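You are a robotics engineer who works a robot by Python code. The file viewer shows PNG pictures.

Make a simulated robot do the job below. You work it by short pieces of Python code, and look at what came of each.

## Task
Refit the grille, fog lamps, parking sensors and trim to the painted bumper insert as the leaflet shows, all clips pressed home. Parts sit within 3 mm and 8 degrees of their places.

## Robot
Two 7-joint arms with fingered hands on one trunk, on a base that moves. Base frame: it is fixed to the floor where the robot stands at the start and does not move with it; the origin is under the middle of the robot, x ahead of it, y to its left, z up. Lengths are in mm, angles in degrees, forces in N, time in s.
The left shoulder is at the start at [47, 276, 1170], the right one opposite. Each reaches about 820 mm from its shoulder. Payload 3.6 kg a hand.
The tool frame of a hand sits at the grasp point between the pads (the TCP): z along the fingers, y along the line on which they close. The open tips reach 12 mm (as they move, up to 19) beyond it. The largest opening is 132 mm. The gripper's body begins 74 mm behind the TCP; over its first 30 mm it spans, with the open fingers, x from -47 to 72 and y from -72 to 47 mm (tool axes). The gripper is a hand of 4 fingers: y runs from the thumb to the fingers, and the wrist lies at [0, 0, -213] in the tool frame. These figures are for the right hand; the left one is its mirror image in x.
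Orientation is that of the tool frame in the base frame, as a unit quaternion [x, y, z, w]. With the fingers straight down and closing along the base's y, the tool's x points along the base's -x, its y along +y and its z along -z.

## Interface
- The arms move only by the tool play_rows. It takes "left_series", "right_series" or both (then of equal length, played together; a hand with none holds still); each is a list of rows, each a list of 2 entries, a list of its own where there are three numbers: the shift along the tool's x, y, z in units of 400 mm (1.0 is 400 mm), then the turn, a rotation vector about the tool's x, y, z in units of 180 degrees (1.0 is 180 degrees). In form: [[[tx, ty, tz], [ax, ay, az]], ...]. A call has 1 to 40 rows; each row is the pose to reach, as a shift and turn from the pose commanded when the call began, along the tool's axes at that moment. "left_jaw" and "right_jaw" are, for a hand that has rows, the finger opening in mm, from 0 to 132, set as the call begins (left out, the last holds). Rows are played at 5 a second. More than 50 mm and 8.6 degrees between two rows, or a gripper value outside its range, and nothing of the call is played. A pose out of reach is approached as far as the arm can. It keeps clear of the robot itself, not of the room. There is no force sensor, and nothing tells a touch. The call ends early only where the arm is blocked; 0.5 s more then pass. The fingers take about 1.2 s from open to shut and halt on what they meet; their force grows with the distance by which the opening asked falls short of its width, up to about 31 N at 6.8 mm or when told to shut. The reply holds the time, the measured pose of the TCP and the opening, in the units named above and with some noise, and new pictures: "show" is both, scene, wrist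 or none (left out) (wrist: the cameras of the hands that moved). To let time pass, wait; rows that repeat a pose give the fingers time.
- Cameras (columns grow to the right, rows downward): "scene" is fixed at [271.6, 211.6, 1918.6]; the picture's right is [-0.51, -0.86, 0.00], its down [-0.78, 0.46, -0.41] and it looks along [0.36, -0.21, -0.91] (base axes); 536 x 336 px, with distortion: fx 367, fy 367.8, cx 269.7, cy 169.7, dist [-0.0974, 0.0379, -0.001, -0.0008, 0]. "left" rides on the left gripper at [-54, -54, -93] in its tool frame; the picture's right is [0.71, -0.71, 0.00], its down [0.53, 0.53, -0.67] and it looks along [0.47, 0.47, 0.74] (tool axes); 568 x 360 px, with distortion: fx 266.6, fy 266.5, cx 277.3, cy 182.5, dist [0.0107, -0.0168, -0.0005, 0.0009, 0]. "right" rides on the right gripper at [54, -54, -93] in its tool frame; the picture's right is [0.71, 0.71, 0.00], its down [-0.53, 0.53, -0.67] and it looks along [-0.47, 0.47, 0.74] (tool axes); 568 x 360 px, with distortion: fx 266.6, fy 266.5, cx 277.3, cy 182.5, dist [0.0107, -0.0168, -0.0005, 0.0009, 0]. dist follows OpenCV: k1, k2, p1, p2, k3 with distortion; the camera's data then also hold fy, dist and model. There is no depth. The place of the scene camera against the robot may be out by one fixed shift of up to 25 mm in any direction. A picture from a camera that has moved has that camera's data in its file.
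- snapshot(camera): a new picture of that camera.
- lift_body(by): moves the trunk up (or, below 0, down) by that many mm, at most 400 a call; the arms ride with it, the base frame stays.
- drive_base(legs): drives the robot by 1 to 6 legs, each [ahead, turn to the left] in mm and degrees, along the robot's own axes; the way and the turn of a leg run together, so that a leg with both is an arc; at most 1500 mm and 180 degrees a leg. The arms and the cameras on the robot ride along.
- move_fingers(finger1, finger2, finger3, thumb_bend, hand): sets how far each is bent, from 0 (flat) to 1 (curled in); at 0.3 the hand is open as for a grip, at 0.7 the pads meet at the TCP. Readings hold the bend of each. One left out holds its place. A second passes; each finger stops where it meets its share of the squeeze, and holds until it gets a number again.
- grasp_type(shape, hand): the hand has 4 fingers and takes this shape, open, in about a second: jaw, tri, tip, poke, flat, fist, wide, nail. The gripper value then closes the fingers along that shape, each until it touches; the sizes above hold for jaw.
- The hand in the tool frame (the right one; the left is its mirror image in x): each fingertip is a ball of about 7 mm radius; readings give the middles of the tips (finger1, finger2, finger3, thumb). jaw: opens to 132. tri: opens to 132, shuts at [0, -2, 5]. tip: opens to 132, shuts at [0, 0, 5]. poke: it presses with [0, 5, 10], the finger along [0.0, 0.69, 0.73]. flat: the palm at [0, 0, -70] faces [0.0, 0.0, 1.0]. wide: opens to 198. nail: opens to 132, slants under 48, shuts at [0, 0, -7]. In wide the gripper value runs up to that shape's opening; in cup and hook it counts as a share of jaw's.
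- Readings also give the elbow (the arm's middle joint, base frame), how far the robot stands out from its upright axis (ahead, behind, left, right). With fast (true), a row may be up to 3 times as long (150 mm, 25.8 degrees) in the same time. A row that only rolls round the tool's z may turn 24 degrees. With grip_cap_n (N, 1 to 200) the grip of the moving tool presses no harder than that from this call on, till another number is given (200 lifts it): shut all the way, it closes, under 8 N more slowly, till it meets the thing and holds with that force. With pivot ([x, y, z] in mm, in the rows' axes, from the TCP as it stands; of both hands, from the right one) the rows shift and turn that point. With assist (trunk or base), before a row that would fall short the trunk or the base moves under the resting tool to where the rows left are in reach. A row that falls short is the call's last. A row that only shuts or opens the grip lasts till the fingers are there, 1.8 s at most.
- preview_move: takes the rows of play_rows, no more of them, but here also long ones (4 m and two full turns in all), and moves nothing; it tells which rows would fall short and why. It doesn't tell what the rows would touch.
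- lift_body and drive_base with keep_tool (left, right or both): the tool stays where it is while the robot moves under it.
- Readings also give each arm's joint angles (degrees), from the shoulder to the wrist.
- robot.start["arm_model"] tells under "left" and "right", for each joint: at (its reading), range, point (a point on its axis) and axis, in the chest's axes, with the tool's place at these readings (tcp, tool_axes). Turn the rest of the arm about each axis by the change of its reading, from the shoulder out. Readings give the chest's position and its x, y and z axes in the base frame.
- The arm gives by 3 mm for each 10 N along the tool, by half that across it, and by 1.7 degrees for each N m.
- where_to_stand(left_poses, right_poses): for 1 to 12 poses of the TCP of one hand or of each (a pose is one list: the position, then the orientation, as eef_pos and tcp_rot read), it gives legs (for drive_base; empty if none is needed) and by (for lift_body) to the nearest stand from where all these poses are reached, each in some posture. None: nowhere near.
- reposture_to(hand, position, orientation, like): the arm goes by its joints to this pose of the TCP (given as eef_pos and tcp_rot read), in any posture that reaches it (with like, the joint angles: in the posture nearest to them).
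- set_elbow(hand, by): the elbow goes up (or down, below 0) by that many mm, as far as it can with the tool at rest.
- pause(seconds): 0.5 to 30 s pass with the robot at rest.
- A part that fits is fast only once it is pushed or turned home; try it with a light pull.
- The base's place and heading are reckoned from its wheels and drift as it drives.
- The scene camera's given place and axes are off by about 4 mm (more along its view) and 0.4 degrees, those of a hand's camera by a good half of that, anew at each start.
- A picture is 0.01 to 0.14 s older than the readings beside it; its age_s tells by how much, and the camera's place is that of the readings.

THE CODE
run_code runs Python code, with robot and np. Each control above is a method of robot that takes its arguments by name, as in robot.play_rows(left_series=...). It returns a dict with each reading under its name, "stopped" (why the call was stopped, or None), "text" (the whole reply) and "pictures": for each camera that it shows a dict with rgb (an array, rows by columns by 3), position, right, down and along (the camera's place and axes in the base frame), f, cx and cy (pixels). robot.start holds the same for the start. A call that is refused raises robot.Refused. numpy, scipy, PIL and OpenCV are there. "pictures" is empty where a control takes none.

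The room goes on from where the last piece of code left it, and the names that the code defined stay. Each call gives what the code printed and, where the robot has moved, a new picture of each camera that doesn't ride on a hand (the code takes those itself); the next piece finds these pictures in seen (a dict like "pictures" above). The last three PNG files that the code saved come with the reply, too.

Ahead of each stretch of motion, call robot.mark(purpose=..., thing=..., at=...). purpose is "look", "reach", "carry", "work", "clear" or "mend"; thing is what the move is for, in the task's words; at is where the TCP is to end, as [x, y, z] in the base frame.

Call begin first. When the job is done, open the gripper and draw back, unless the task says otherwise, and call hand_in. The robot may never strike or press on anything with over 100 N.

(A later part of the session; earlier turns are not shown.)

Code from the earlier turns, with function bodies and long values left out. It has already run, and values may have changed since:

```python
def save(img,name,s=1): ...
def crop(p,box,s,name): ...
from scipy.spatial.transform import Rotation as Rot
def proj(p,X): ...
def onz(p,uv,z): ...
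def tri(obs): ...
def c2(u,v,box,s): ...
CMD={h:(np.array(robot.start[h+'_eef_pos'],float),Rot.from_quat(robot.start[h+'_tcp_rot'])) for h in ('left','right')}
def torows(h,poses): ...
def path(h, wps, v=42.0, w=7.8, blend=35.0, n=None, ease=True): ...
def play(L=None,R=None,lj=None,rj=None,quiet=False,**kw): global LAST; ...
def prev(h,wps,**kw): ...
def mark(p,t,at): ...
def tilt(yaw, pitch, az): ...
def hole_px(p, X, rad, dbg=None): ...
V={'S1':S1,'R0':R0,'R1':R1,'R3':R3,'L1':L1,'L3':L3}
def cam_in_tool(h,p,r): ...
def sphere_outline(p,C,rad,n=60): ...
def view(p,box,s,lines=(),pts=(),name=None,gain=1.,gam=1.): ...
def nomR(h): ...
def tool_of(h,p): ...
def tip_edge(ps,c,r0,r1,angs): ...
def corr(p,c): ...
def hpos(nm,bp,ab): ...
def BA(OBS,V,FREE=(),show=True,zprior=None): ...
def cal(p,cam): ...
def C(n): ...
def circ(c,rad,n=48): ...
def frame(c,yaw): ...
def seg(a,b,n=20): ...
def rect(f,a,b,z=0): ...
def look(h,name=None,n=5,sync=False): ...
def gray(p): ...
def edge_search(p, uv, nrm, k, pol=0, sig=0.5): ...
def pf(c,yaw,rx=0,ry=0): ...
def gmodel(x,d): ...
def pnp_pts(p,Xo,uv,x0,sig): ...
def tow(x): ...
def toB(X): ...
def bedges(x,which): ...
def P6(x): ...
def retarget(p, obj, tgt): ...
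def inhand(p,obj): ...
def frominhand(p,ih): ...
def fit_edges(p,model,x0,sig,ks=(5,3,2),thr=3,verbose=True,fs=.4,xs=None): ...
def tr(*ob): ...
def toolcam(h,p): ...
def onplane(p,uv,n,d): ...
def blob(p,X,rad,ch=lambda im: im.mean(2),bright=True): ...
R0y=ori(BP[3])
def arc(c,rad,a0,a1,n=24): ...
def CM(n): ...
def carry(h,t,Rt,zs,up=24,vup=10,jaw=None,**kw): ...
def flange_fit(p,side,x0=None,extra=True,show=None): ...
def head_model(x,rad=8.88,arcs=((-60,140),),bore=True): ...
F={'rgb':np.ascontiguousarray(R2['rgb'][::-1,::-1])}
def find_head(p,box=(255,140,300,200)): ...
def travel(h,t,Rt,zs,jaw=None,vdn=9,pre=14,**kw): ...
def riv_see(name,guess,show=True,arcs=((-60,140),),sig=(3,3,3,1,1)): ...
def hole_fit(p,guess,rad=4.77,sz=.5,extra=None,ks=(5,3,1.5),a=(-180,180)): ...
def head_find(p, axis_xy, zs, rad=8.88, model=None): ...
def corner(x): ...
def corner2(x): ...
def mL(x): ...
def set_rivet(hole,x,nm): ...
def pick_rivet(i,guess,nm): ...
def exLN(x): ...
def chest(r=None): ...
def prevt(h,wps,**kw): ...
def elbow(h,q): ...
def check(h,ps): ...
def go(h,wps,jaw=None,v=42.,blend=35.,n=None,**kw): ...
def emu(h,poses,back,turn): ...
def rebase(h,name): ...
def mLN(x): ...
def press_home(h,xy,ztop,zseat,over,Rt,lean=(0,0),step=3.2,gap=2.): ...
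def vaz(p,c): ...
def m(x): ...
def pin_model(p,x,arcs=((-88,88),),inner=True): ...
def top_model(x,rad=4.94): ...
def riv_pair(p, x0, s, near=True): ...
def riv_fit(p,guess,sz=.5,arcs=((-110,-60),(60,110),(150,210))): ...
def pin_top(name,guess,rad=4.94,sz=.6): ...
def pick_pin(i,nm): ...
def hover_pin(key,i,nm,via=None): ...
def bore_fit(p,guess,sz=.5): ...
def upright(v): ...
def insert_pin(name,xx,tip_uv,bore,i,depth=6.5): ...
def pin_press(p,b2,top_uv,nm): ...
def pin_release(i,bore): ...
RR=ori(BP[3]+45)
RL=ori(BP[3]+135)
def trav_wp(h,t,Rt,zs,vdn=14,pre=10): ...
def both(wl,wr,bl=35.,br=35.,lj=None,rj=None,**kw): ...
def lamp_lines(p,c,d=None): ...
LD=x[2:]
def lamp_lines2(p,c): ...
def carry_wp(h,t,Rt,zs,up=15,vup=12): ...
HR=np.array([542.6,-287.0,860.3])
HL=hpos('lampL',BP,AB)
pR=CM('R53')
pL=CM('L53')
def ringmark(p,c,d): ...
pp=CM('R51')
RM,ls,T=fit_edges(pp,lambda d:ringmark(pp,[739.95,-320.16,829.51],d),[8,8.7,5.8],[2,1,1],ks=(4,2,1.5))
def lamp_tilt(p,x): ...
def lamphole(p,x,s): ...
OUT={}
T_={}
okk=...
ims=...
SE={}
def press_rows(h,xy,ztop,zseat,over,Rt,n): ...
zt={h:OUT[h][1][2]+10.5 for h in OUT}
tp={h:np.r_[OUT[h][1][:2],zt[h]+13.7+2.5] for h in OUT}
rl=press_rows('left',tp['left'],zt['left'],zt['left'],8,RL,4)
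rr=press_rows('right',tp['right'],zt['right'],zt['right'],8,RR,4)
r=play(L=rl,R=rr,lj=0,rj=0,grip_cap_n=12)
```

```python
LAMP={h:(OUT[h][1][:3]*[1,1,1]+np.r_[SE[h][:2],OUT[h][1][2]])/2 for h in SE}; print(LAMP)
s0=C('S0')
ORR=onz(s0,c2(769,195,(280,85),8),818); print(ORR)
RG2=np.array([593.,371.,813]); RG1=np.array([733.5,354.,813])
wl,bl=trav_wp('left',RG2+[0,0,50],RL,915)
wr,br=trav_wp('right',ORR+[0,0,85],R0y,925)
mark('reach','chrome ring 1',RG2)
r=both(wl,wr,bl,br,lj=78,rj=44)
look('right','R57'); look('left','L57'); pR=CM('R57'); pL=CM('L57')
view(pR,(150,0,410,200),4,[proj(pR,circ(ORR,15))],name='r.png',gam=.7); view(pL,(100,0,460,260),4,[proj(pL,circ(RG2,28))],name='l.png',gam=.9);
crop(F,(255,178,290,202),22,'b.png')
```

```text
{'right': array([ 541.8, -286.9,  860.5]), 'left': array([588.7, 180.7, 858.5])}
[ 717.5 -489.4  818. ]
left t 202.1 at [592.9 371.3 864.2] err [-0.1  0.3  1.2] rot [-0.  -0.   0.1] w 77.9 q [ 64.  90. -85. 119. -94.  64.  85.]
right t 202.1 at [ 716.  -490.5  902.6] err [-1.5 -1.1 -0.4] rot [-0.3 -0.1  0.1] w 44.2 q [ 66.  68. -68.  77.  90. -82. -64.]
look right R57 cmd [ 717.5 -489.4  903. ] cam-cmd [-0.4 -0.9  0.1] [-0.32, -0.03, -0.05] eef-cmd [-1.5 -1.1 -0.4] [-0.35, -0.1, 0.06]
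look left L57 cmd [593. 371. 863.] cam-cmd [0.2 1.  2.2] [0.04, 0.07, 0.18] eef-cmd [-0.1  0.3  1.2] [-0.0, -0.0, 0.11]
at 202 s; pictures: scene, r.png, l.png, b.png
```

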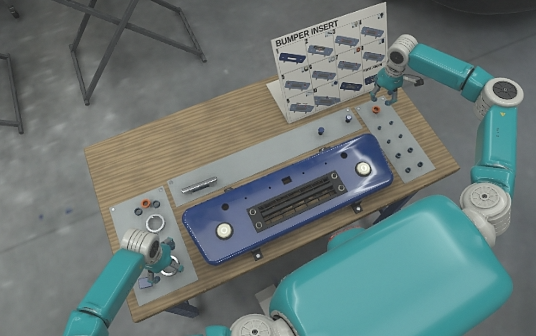

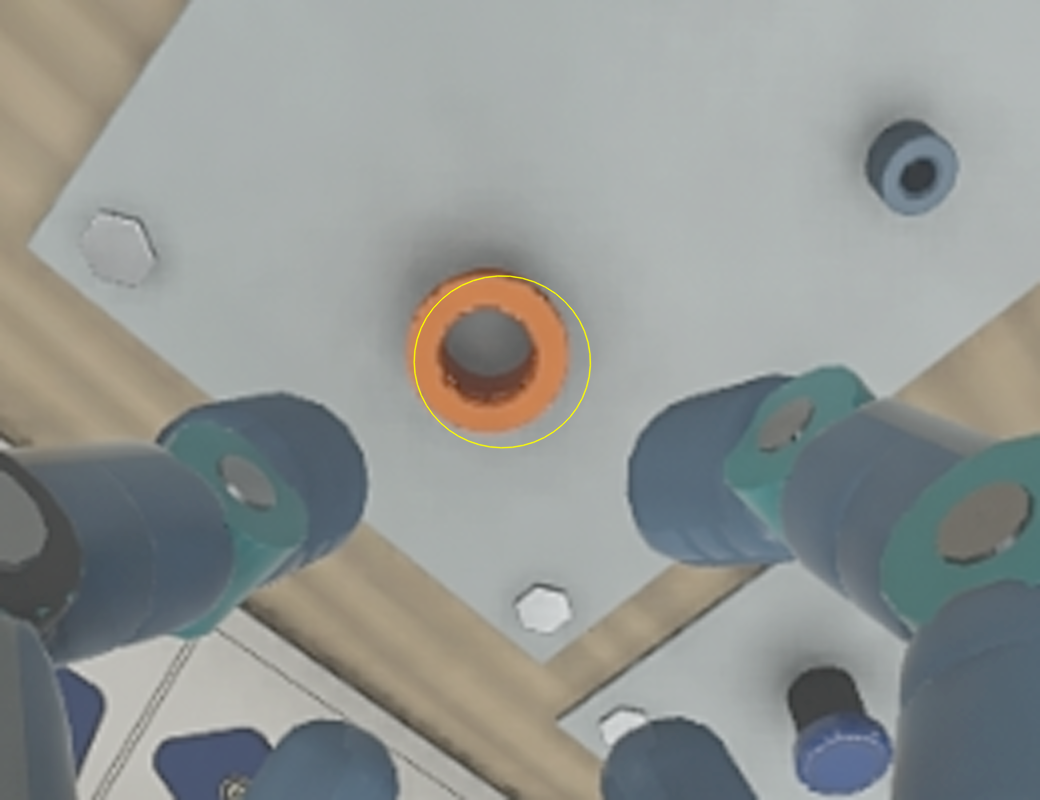

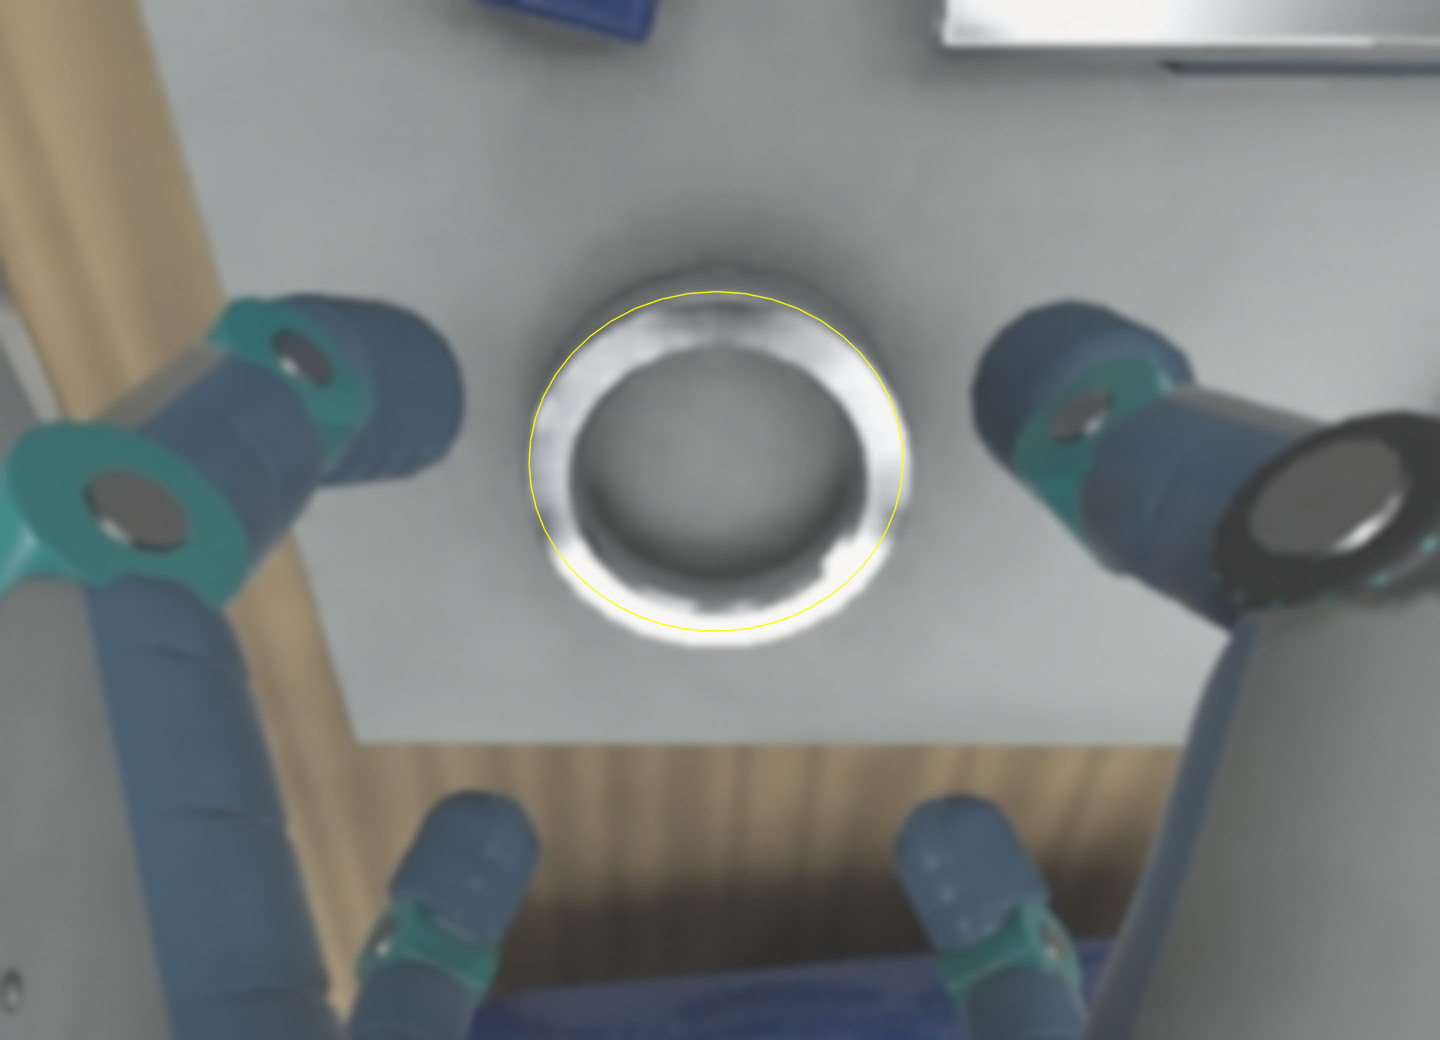

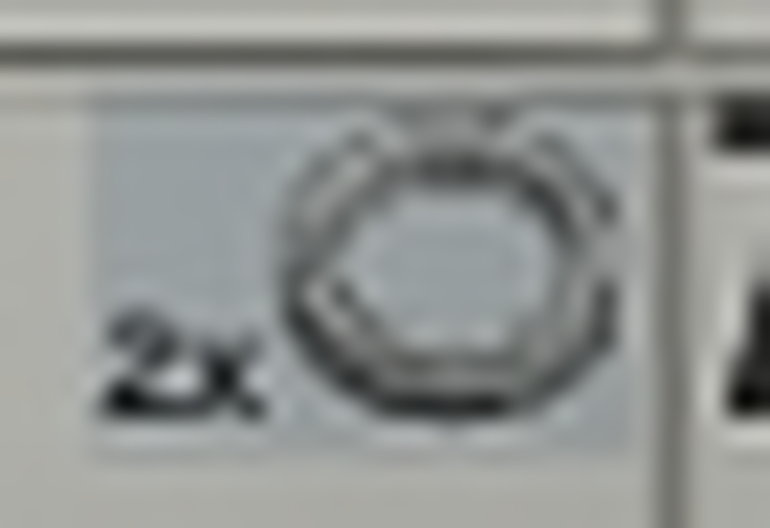

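```python
def ring_lines(p,c,d):
    # c: middle of the ring's top; d: outer r, inner r, height
    c=np.array(c); az=vaz(p,c)
    return [arc(c,d[0],az-80,az+80,26),arc(c,d[1],az+70,az+290,36),arc(c-[0,0,d[2]],d[1],az-45,az+45,14)]
x,ls,T=fit_edges(pL,lambda x:ring_lines(pL,np.r_[x[:2],800+x[4]],x[2:]),[593.5,369,28.5,22,12],[3,3,1,1,3],ks=(4,2.5,1.5))
RD=x[2:]; RGc=np.r_[x[:2],800+x[4]]
i1=view(pL,(220,55,340,175),7,ls+[(proj(pL,arc(RGc-[0,0,RD[2]],RD[0],30,150)),1)],gam=.9)
p=CM('L50'); x2,ls,T=fit_edges(p,lambda x:[arc(x,RD[0],120,260,20),arc(x,RD[1],60,200,20)],RG1,[4,4,1],ks=(5,3,1.5))
i2=view(p,(150,145,270,265),7,ls+[(proj(p,arc(x2-[0,0,RD[2]],RD[0],0,120)),1)],gam=.9)
save(np.hstack([i1,i2]),'a.png')
```

```text
fit [593.0, 367.41, 29.59, 23.18, 10.34] n 76 med 0.11
fit [734.4, 352.01, 813.01] n 39 med 0.31
at 202 s; pictures: a.png
```

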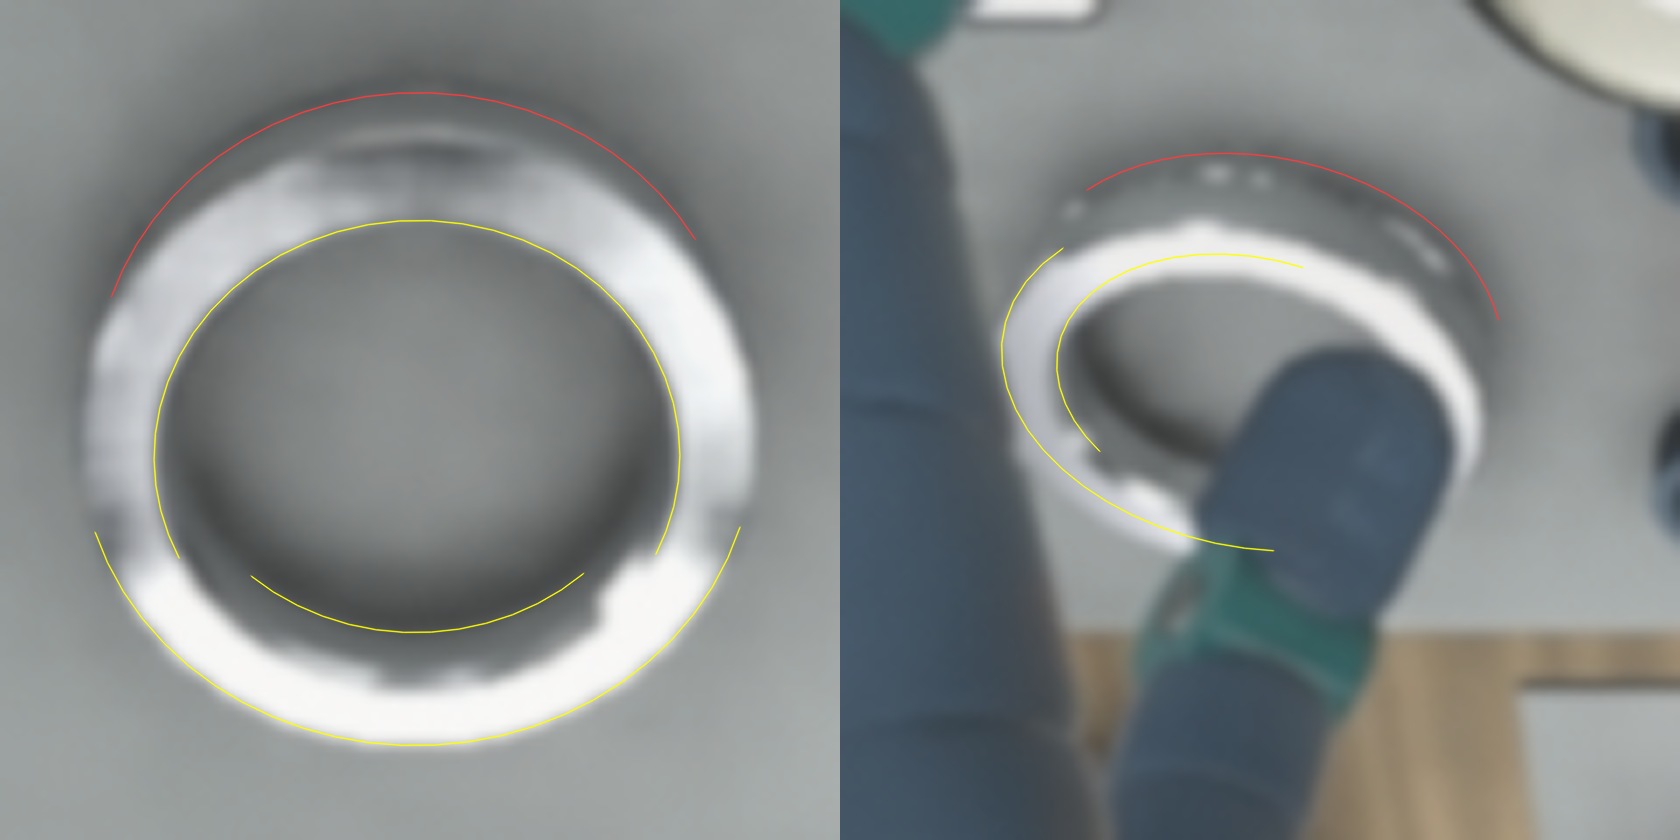

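```python
g=np.r_[RGc[:2]+[0,.5],813.5]
mark('reach','chrome ring 1',g)
r=go('left',[(g+[0,0,10],RL,20),(g,RL,6)],blend=3)
look('left','L58'); pL=CM('L58'); print(r['left_fingertips'])
x,ls,T=fit_edges(pL,lambda x:ring_lines(pL,x,RD)[:2],RGc,[3,3,3],ks=(5,3,1.5)); print(x-g)
print(tri([(CM('L57'),proj(CM('L57'),RGc)),(pL,proj(pL,x))]))
view(pL,(170,70,380,260),6,ls+[(proj(pL,arc(x-[0,0,RD[2]],RD[0],30,150)),1),(proj(pL,arc(x-[0,0,RD[2]],RD[1],220,310)),1)],gam=.9,name='a.png');
```

```text
left t 203.4 at [592.5 366.9 814.6] err [-0.5 -1.   1.1] rot [-0.1  0.2  0.1] w 78.2 q [  59.   85.  -86.  115. -100.   59.   87.]
look left L58 cmd [593.  367.9 813.5] cam-cmd [ 1.6 -0.8  4. ] [0.1, 0.03, 0.19] eef-cmd [-0.5 -1.   1.1] [-0.05, 0.15, 0.11]
[[-45.8, 0.2, 4.3], [0.5, 45.4, 4.3], [45.4, 0.0, 5.5], [0.0, -46.5, 4.6]]
fit [592.95, 368.37, 810.63] n 62 med 0.1
[-0.1  0.5 -2.9]
(array([592.8, 365.8, 807.4]), [array([-0.1, -0. ]), array([0.2, 0. ])])
at 203 s; pictures: scene, a.png
```

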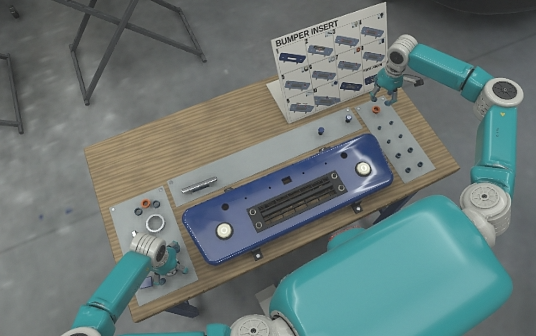

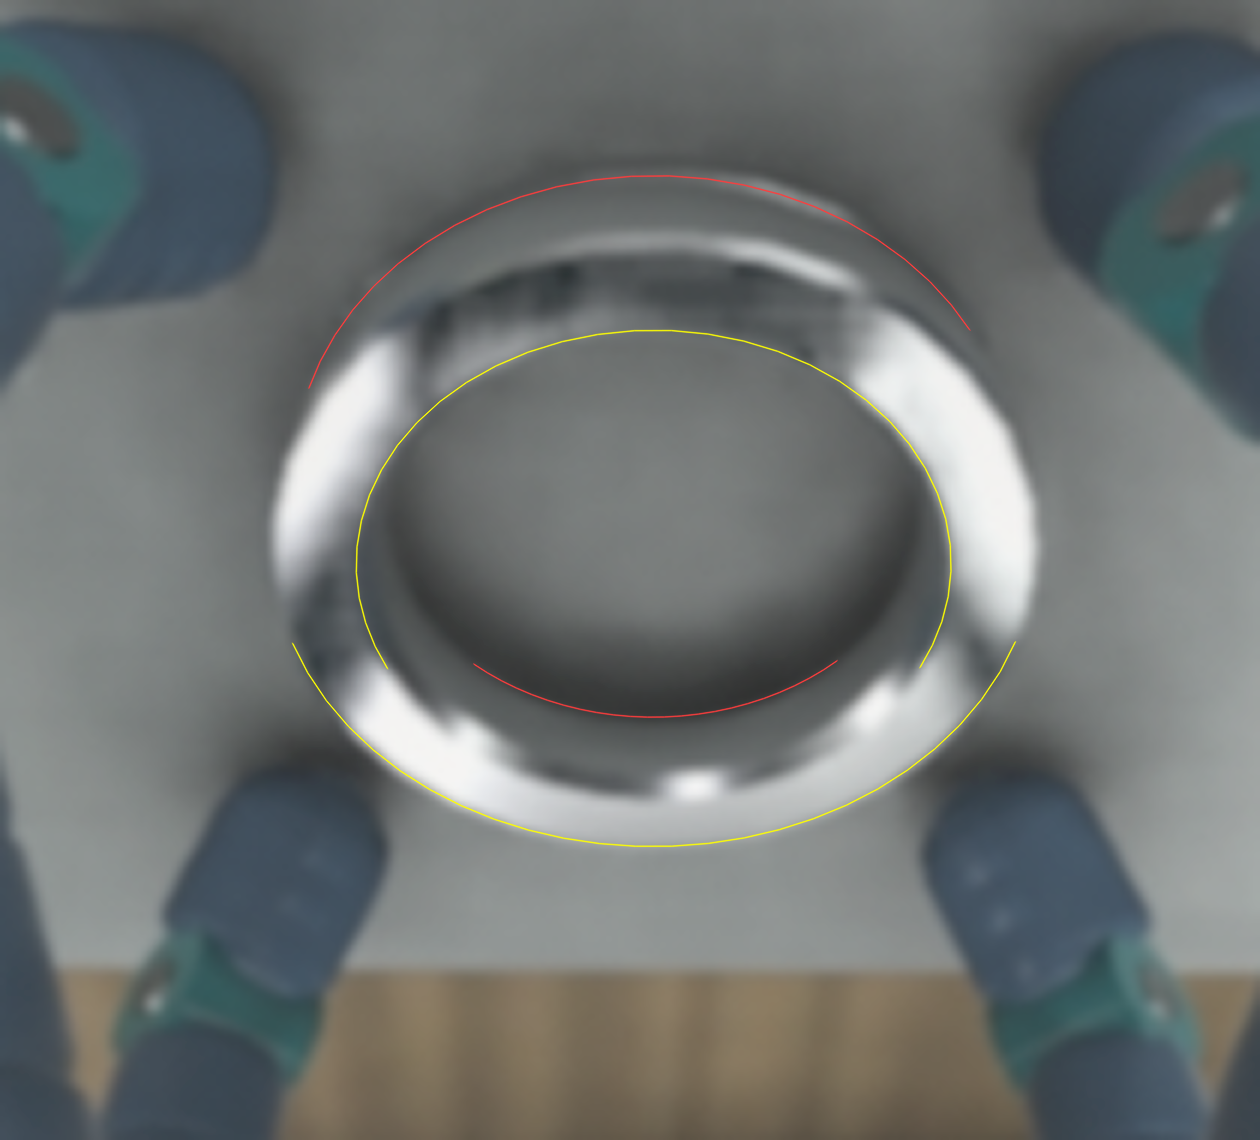

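```python
import inspect
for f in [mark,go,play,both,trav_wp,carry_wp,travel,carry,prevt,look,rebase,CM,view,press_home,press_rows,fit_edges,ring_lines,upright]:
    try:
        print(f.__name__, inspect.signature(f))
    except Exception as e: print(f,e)
print(CMD)
print(RD)
look('left','L59')
view(CM('L59'),(0,0,568,360),2,[],name='a.png')
```

```text
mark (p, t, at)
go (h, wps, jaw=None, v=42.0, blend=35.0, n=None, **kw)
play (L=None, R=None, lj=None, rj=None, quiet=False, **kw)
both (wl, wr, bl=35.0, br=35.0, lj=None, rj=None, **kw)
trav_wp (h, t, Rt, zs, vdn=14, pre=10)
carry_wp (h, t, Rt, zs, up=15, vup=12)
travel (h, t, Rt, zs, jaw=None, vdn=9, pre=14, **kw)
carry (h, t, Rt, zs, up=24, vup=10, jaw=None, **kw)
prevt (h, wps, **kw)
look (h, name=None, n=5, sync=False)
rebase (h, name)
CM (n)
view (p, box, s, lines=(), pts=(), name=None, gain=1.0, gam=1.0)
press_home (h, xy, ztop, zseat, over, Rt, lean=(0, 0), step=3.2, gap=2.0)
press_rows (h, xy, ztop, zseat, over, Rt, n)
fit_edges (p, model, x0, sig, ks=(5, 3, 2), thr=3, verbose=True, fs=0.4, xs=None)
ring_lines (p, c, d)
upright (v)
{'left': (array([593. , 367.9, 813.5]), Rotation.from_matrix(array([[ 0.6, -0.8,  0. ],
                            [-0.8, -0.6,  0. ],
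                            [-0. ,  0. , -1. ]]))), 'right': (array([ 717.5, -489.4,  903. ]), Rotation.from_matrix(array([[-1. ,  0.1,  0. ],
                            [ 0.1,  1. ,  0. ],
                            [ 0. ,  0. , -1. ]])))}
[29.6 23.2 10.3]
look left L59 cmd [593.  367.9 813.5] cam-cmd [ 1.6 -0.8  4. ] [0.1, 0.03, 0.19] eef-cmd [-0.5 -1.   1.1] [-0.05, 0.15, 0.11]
at 203 s; pictures: a.png
```

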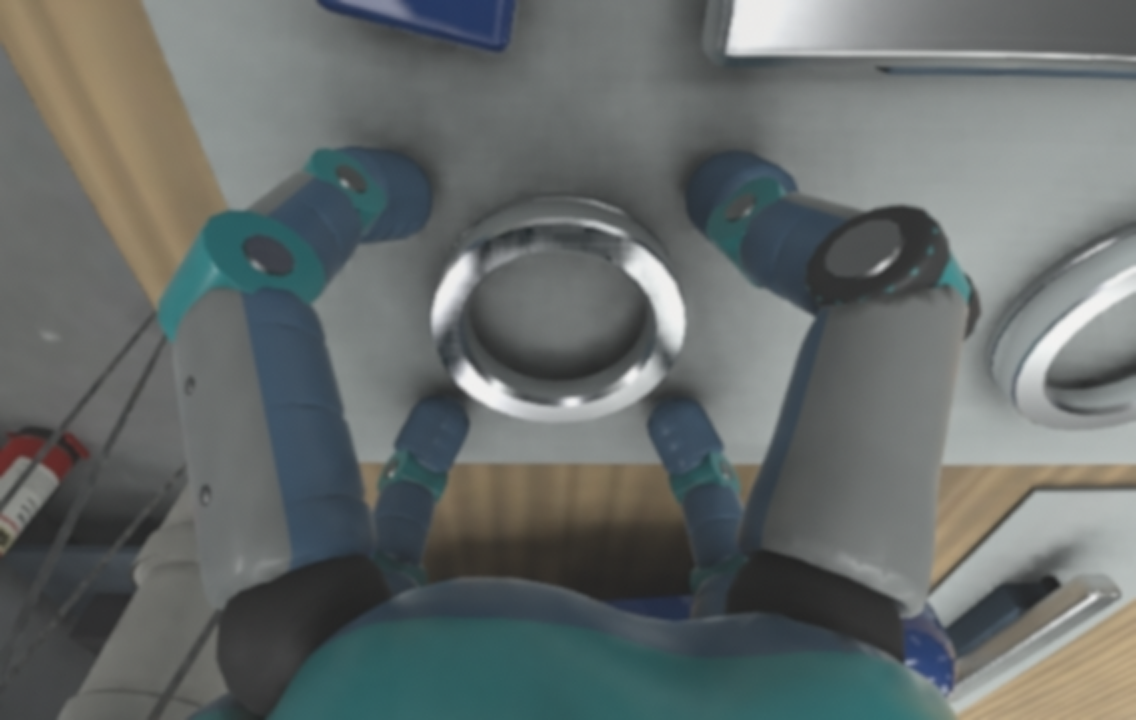

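```python
p0=CMD['left'][0].copy()
t=p0+[0,0,-1.6]
mark('reach','chrome ring',t)
r=go('left',[(t,RL)],jaw=68)
r=play(L=[(t,RL)]*3,lj=54,grip_cap_n=9)
print({k:r[k] for k in r if 'left' in k and k not in('pictures',)} if False else r['text'][:1500])
look('left','L60')
view(CM('L60'),(150,50,420,260),4,[],name='a.png')
```

```text
left t 204.0 at [592.2 367.9 815. ] err [-0.8 -0.   3.1] rot [0.  0.1 0.1] w 60.0 q [  59.   85.  -86.  115. -100.   59.   87.]
left t 205.0 at [592.2 367.7 815.5] err [-0.8 -0.2  3.6] rot [0.2 0.1 0.1] w 57.2 q [  59.   85.  -86.  115. -100.   59.   87.]
t: 205.0
left_eef_pos: [592.2, 367.7, 815.5]
left_tcp_rot: [0.904, -0.427, -0.001, -0.001]
left_width: 57.2
left_shape: jaw
left_bend: [0.54, 0.54, 0.54, 0.52]
left_fingertips: [[-33.7, -0.5, 5.0], [-0.3, 33.4, 4.7], [33.8, 0.2, 3.8], [0.1, -35.1, 5.4]]
left_joint angles: [59.1, 85.2, -86.3, 115.0, -100.0, 59.0, 87.4]
left_elbow: [408.9, 531.4, 1183.9]
right_eef_pos: [716.1, -490.5, 902.5]
right_tcp_rot: [0.049, 0.999, -0.003, 0.001]
right_width: 44.2
right_shape: jaw
right_bend: [0.57, 0.57, 0.57, 0.56]
right_fingertips: [[27.7, -0.2, 5.5], [-0.2, 28.5, 6.3], [-27.7, 0.0, 5.5], [0.2, -29.5, 5.0]]
right_joint angles: [65.6, 68.4, -67.7, 77.4, 89.8, -81.5, -64.5]
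right_elbow: [436.5, -558.4, 1160.2]
left joints allow a turn about the tool's z of: [260.0, -80.0]
trunk travel left (down, up): [-437.0, 239.0]
robot x, y, heading: [214.0, -24.1, -2.7]
stands out: [582.0, 259.0, 641.0, 583.0]
chest position: [220.2, -30.1, 1161.3]
chest axes: [[0.9987, -0.0436, -0.0245], [0.0436, 0.999, 0.0003], [0.0245, -0.0014, 0.9997]]
look left L60 cmd [593.  367.9 811.9] cam-cmd [ 0.5 -0.9  4.2] [0.03, 0.2, 0.18] eef-cmd [-0.8 -0.2  3.6] [0.15, 0.05, 0.11]
at 205 s; pictures: scene, a.png
```

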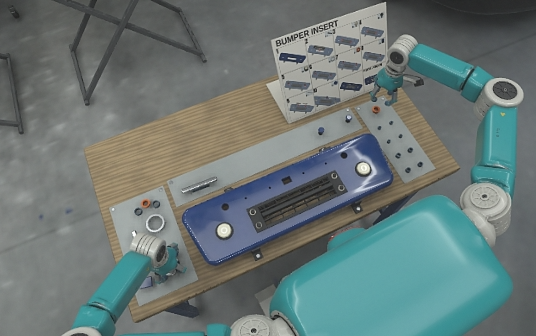

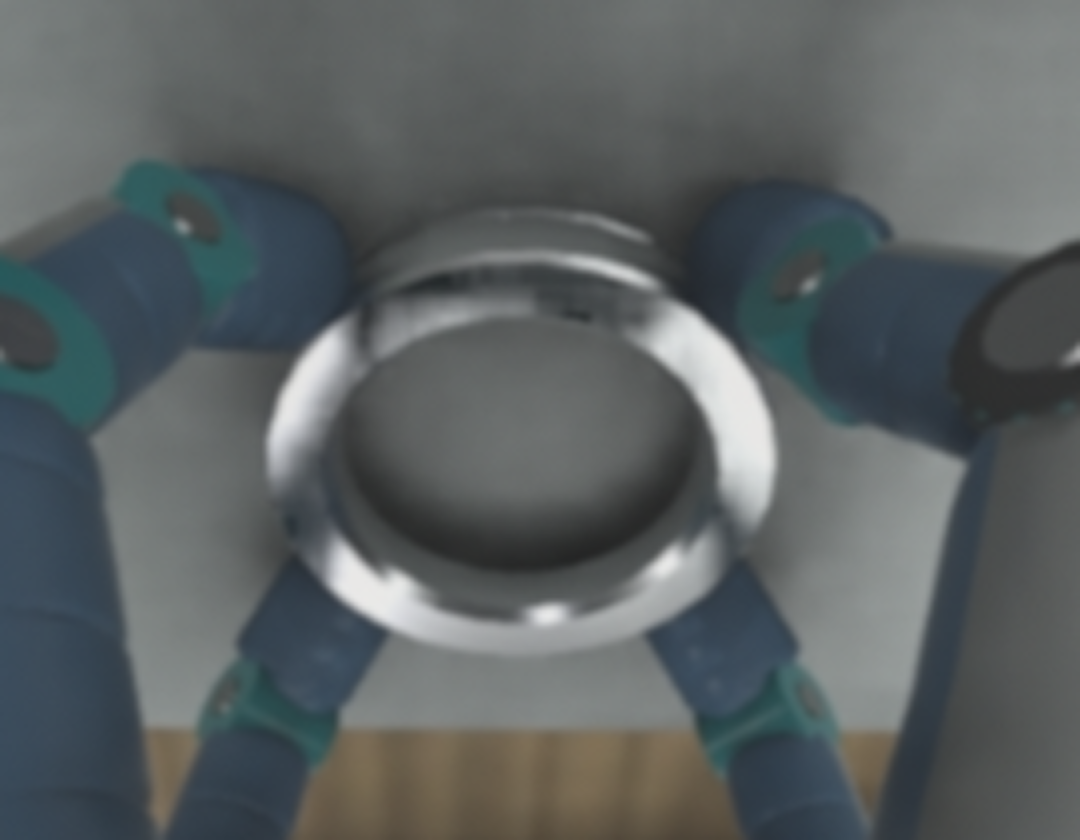

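```python
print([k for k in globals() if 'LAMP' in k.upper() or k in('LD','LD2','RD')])
print(LAMP)
t=np.array([LAMP['left'][0],LAMP['left'][1],858.5+13+27])
mark('carry','chrome ring',t)
w,b=carry_wp('left',t,RL,905.)
for x in w: print(x[0],x[2:] if len(x)>2 else '')
r=go('left',w,blend=b)
look('left','L61')
view(CM('L61'),(150,20,420,260),4,[],name='a.png')
```

```text
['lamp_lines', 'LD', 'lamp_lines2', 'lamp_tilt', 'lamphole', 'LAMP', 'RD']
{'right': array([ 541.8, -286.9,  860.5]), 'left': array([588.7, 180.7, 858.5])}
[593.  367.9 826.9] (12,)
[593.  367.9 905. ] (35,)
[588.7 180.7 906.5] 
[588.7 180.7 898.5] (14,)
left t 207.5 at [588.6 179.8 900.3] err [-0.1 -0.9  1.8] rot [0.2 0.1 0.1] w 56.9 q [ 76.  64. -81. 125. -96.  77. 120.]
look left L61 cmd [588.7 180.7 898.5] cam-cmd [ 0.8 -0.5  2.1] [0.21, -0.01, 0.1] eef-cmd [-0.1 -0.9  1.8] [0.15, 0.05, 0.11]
at 207 s; pictures: scene, a.png
```

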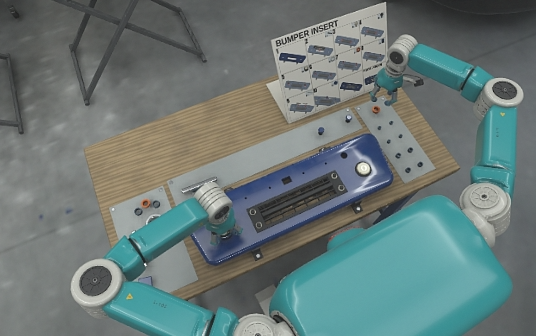

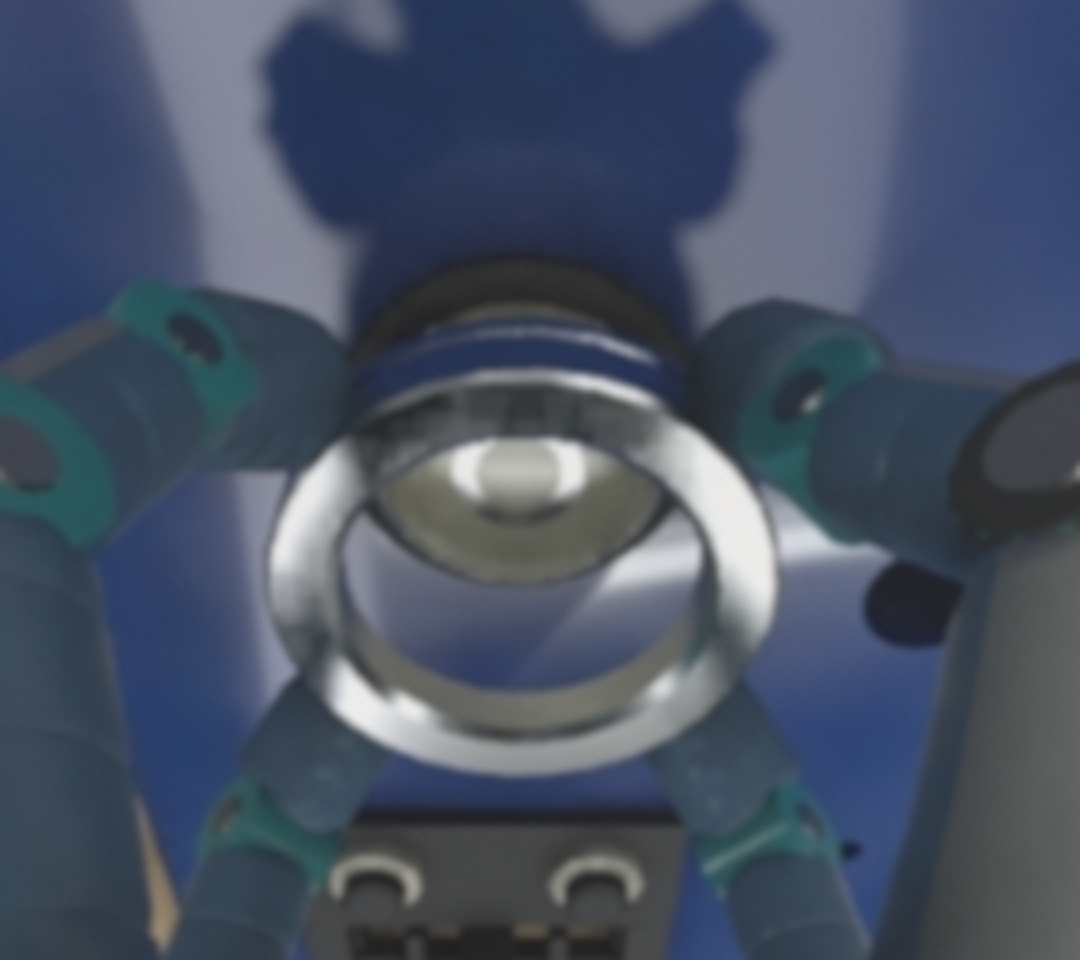

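```python
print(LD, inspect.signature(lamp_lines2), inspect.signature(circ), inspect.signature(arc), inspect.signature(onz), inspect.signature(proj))
p=CM('L61')
T=CMD['left'][0]
Lc=LAMP['left']
cr=T+[0,0.5,-2.9]
ls=ring_lines(p,cr,RD)
print(len(ls),[np.shape(l) for l in ls])
lam=[circ(Lc+[0,0,2],29.),circ(Lc+[0,0,10.5],22.)]
view(p,(200,60,360,230),6,list(ls)+lam,name='a.png',gam=0.7)
```

```text
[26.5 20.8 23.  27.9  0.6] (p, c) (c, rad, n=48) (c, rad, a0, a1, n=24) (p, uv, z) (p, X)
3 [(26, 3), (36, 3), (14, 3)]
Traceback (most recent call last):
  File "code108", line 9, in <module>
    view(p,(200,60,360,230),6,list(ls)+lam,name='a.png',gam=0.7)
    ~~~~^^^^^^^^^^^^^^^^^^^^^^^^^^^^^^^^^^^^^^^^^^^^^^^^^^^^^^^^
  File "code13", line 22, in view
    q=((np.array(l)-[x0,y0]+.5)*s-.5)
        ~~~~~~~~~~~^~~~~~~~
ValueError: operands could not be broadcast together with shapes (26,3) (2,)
at 207 s; pictures: none, as the robot has not moved
```

```python
lam=[circ(Lc+[0,0,2],27.9),circ(Lc+[0,0,0],27.9),circ(Lc+[0,0,10.5],20.8)]
view(p,(200,60,360,230),6,[proj(p,l) for l in list(ls)+lam],name='a.png',gam=0.7)
view(p,(200,60,360,230),6,[],name='b.png',gam=0.7)
```

```text
at 207 s; pictures: a.png, b.png
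```

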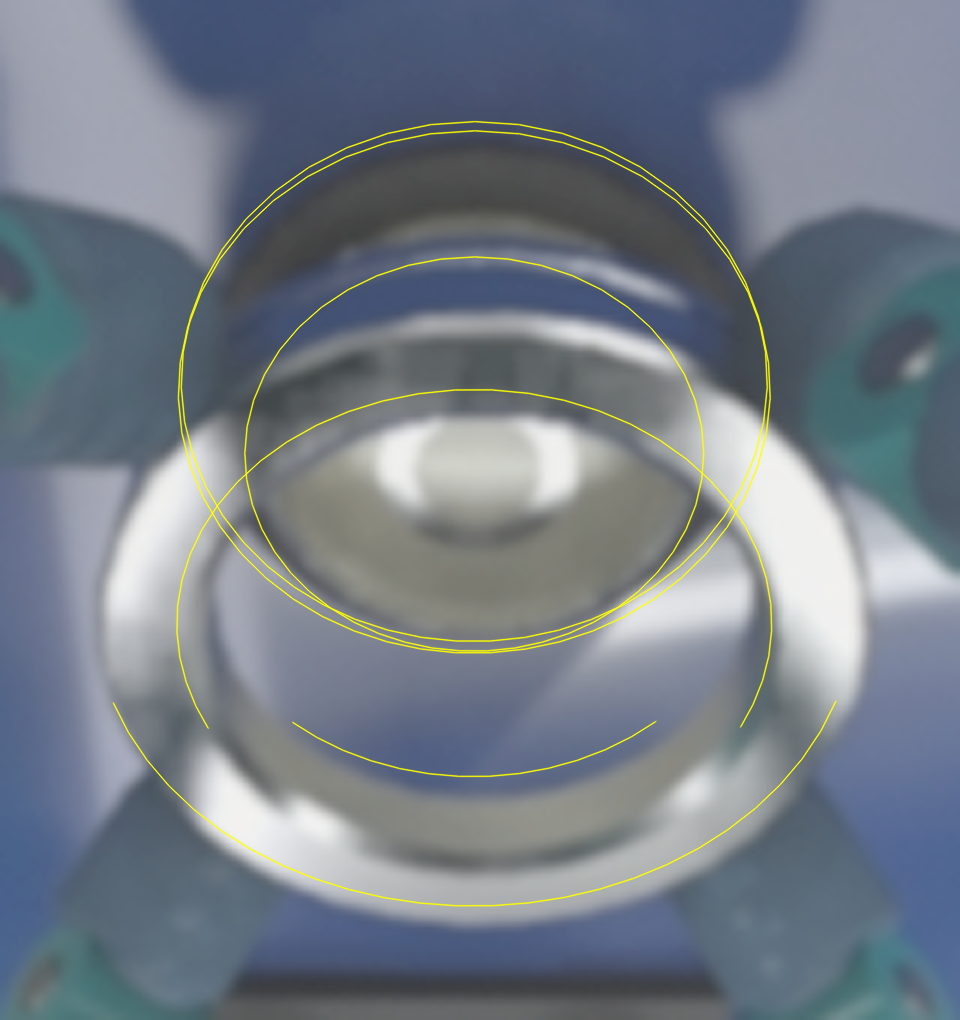

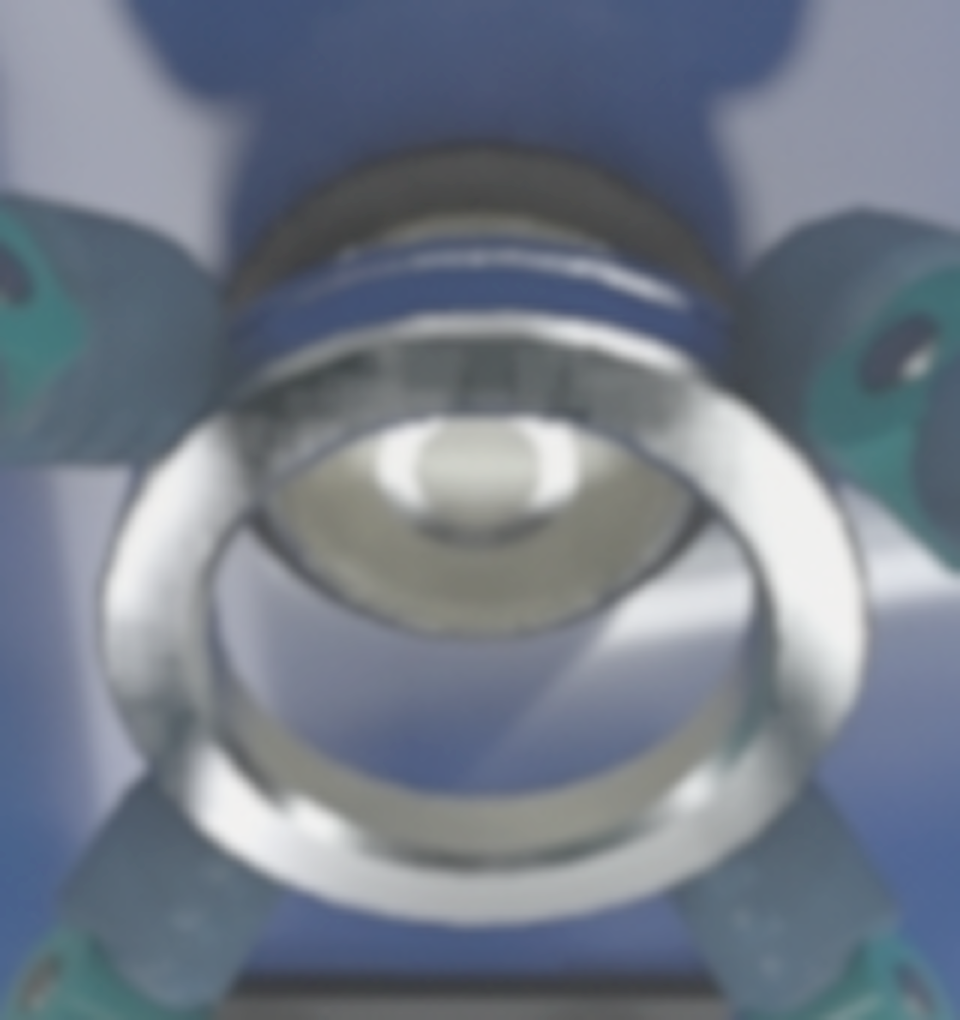

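```python
import scipy.optimize as so
def px(u,v,box,s): return np.array([box[0]+(u+.5)/s-.5, box[1]+(v+.5)/s-.5])
box=(200,60,360,230);s=6
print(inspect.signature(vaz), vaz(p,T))
def dist_to(p,curve,uv):
    q=proj(p,curve); 
    a=q[:-1];b=q[1:];d=b-a
    out=[]
    for w in np.atleast_2d(uv):
        tt=np.clip(((w-a)*d).sum(1)/(d*d).sum(1),0,1)
        e=w-(a+tt[:,None]*d); i=np.argmin((e*e).sum(1))
        out.append(np.sign(d[i,0]*e[i,1]-d[i,1]*e[i,0])*np.linalg.norm(e[i]))
    return np.array(out)
P=lambda L:np.array([px(u,v,box,s) for u,v in L])
ob=P([(480,234),(360,252),(600,252),(250,300),(710,305)])
otn=P([(480,313),(340,337),(620,333),(240,385)])
otf=P([(480,926),(300,882),(670,880),(140,735),(830,735),(102,620),(868,620)])
itn=P([(480,415),(340,445),(620,440),(260,500),(710,505),(212,590),(757,590)])
ib=P([(480,797),(340,765),(630,760),(260,700),(710,695)])
itf=P([(480,868),(360,845),(600,845)])
def res(x):
    c=np.array([x[0],x[1],x[2]]);ro,ri,h,dz=x[3:7]
    return np.r_[dist_to(p,circ(c-[0,0,h],ro,200),ob),dist_to(p,circ(c,ro,200),otn),dist_to(p,circ(c,ro,200),otf),
      dist_to(p,circ(c-[0,0,dz],ri,200),itn),dist_to(p,circ(c-[0,0,h],ri,200),ib),dist_to(p,circ(c-[0,0,dz],ri,200),itf),(ro-29.6)/0.2]
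f=so.least_squares(res,np.r_[cr,29.6,22.5,10,0])
print(f.x[:3]-T,f.x[3:],np.round(f.fun,1))
fl=P([(480,141),(380,160),(580,158),(290,215),(670,213),(232,290),(730,290)])
le=P([(480,638),(380,618),(590,615),(290,548),(680,540)])
ln=P([(480,212),(400,225),(560,222)])
def res2(x):
    c=np.array([x[0],x[1],x[2]])
    return np.r_[dist_to(p,circ(c,x[3],200),fl),dist_to(p,circ(c+[0,0,x[5]],x[4],200),le),dist_to(p,circ(c+[0,0,x[5]],x[4],200),ln),(x[2]-858.5)/0.3,(x[5]-10.5)/1]
g=so.least_squares(res2,np.r_[Lc,26.5,20.8,10.5])
print(g.x[:3]-Lc,g.x[3:],np.round(g.fun,1))
```

```text
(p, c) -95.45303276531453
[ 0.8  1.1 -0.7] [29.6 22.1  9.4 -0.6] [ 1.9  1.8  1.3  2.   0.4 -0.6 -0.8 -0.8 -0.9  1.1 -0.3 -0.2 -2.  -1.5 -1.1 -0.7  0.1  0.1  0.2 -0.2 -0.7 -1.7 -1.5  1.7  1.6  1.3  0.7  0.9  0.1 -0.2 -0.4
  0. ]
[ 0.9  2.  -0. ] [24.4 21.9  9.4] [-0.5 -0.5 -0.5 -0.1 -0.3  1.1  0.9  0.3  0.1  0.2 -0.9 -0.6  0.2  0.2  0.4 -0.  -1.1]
at 207 s; pictures: none, as the robot has not moved
```

```python
print(list(V.keys())[-24:])
ims=[]
for n in list(V.keys())[-24:]:
    try:
        pp=CM(n); uv=proj(pp,np.array([Lc]))[0]; uv2=proj(pp,np.array([LAMP['right']]))[0]
        print(n,np.round(pp['position']),np.round(uv),np.round(uv2))
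    except Exception as e: print(n,e)
```

```text
['Pd3', 'Pe3', 'S2', 'S0', 'R50', 'L50', 'R51', 'L51', 'R52', 'L52', 'R53', 'L53', 'R54', 'L54', 'R55', 'L55', 'R56', 'L56', 'R57', 'L57', 'L58', 'L59', 'L60', 'L61']
Pd3 [491.  37. 978.] [341. 237.] [-1000. -1000.]
Pe3 [491.  37. 978.] [341. 237.] [-1000. -1000.]
S2 'hand'
S0 'hand'
R50 [ 733. -396.  969.] [393. 381.] [639. 171.]
L50 [810. 509. 972.] [121. 336.] [199. 408.]
R51 [ 731. -396.  924.] [401. 414.] [691. 231.]
L51 [807. 506. 926.] [105. 381.] [196. 433.]
R52 [ 731. -395.  924.] [401. 414.] [691. 231.]
L52 [807. 506. 925.] [104. 383.] [196. 434.]
R53 [ 534. -362. 1002.] [276. 357.] [276. 116.]
L53 [ 597.  260. 1005.] [278. 120.] [278. 358.]
R54 [ 533. -363.  968.] [276. 380.] [274. 151.]
L54 [595. 261. 969.] [280. 156.] [279. 383.]
R55 [ 533. -363.  968.] [276. 380.] [274. 151.]
L55 [595. 261. 969.] [280. 156.] [279. 383.]
R56 [ 533. -362.  969.] [276. 380.] [274. 149.]
L56 [596. 260. 970.] [279. 153.] [278. 382.]
R57 [ 658. -537.  995.] [661. 314.] [689. 121.]
L57 [601. 450. 958.] [294. 323.] [285. 410.]
L58 [601. 447. 909.] [296. 386.] [285. 441.]
L59 [601. 447. 909.] [296. 386.] [285. 441.]
L60 [601. 447. 907.] [296. 389.] [285. 442.]
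L61 [596. 260. 994.] [278. 128.] [278. 365.]
at 207 s; pictures: none, as the robot has not moved
```

```python
view(CM('L56'),(200,70,360,230),6,[],name='a.png',gam=0.6)
view(CM('R56'),(200,70,360,230),6,[],name='b.png',gam=0.6)
view(CM('R53'),(200,60,360,260),5,[],name='c.png',gam=0.6)
```

```text
at 207 s; pictures: a.png, b.png, c.png
```

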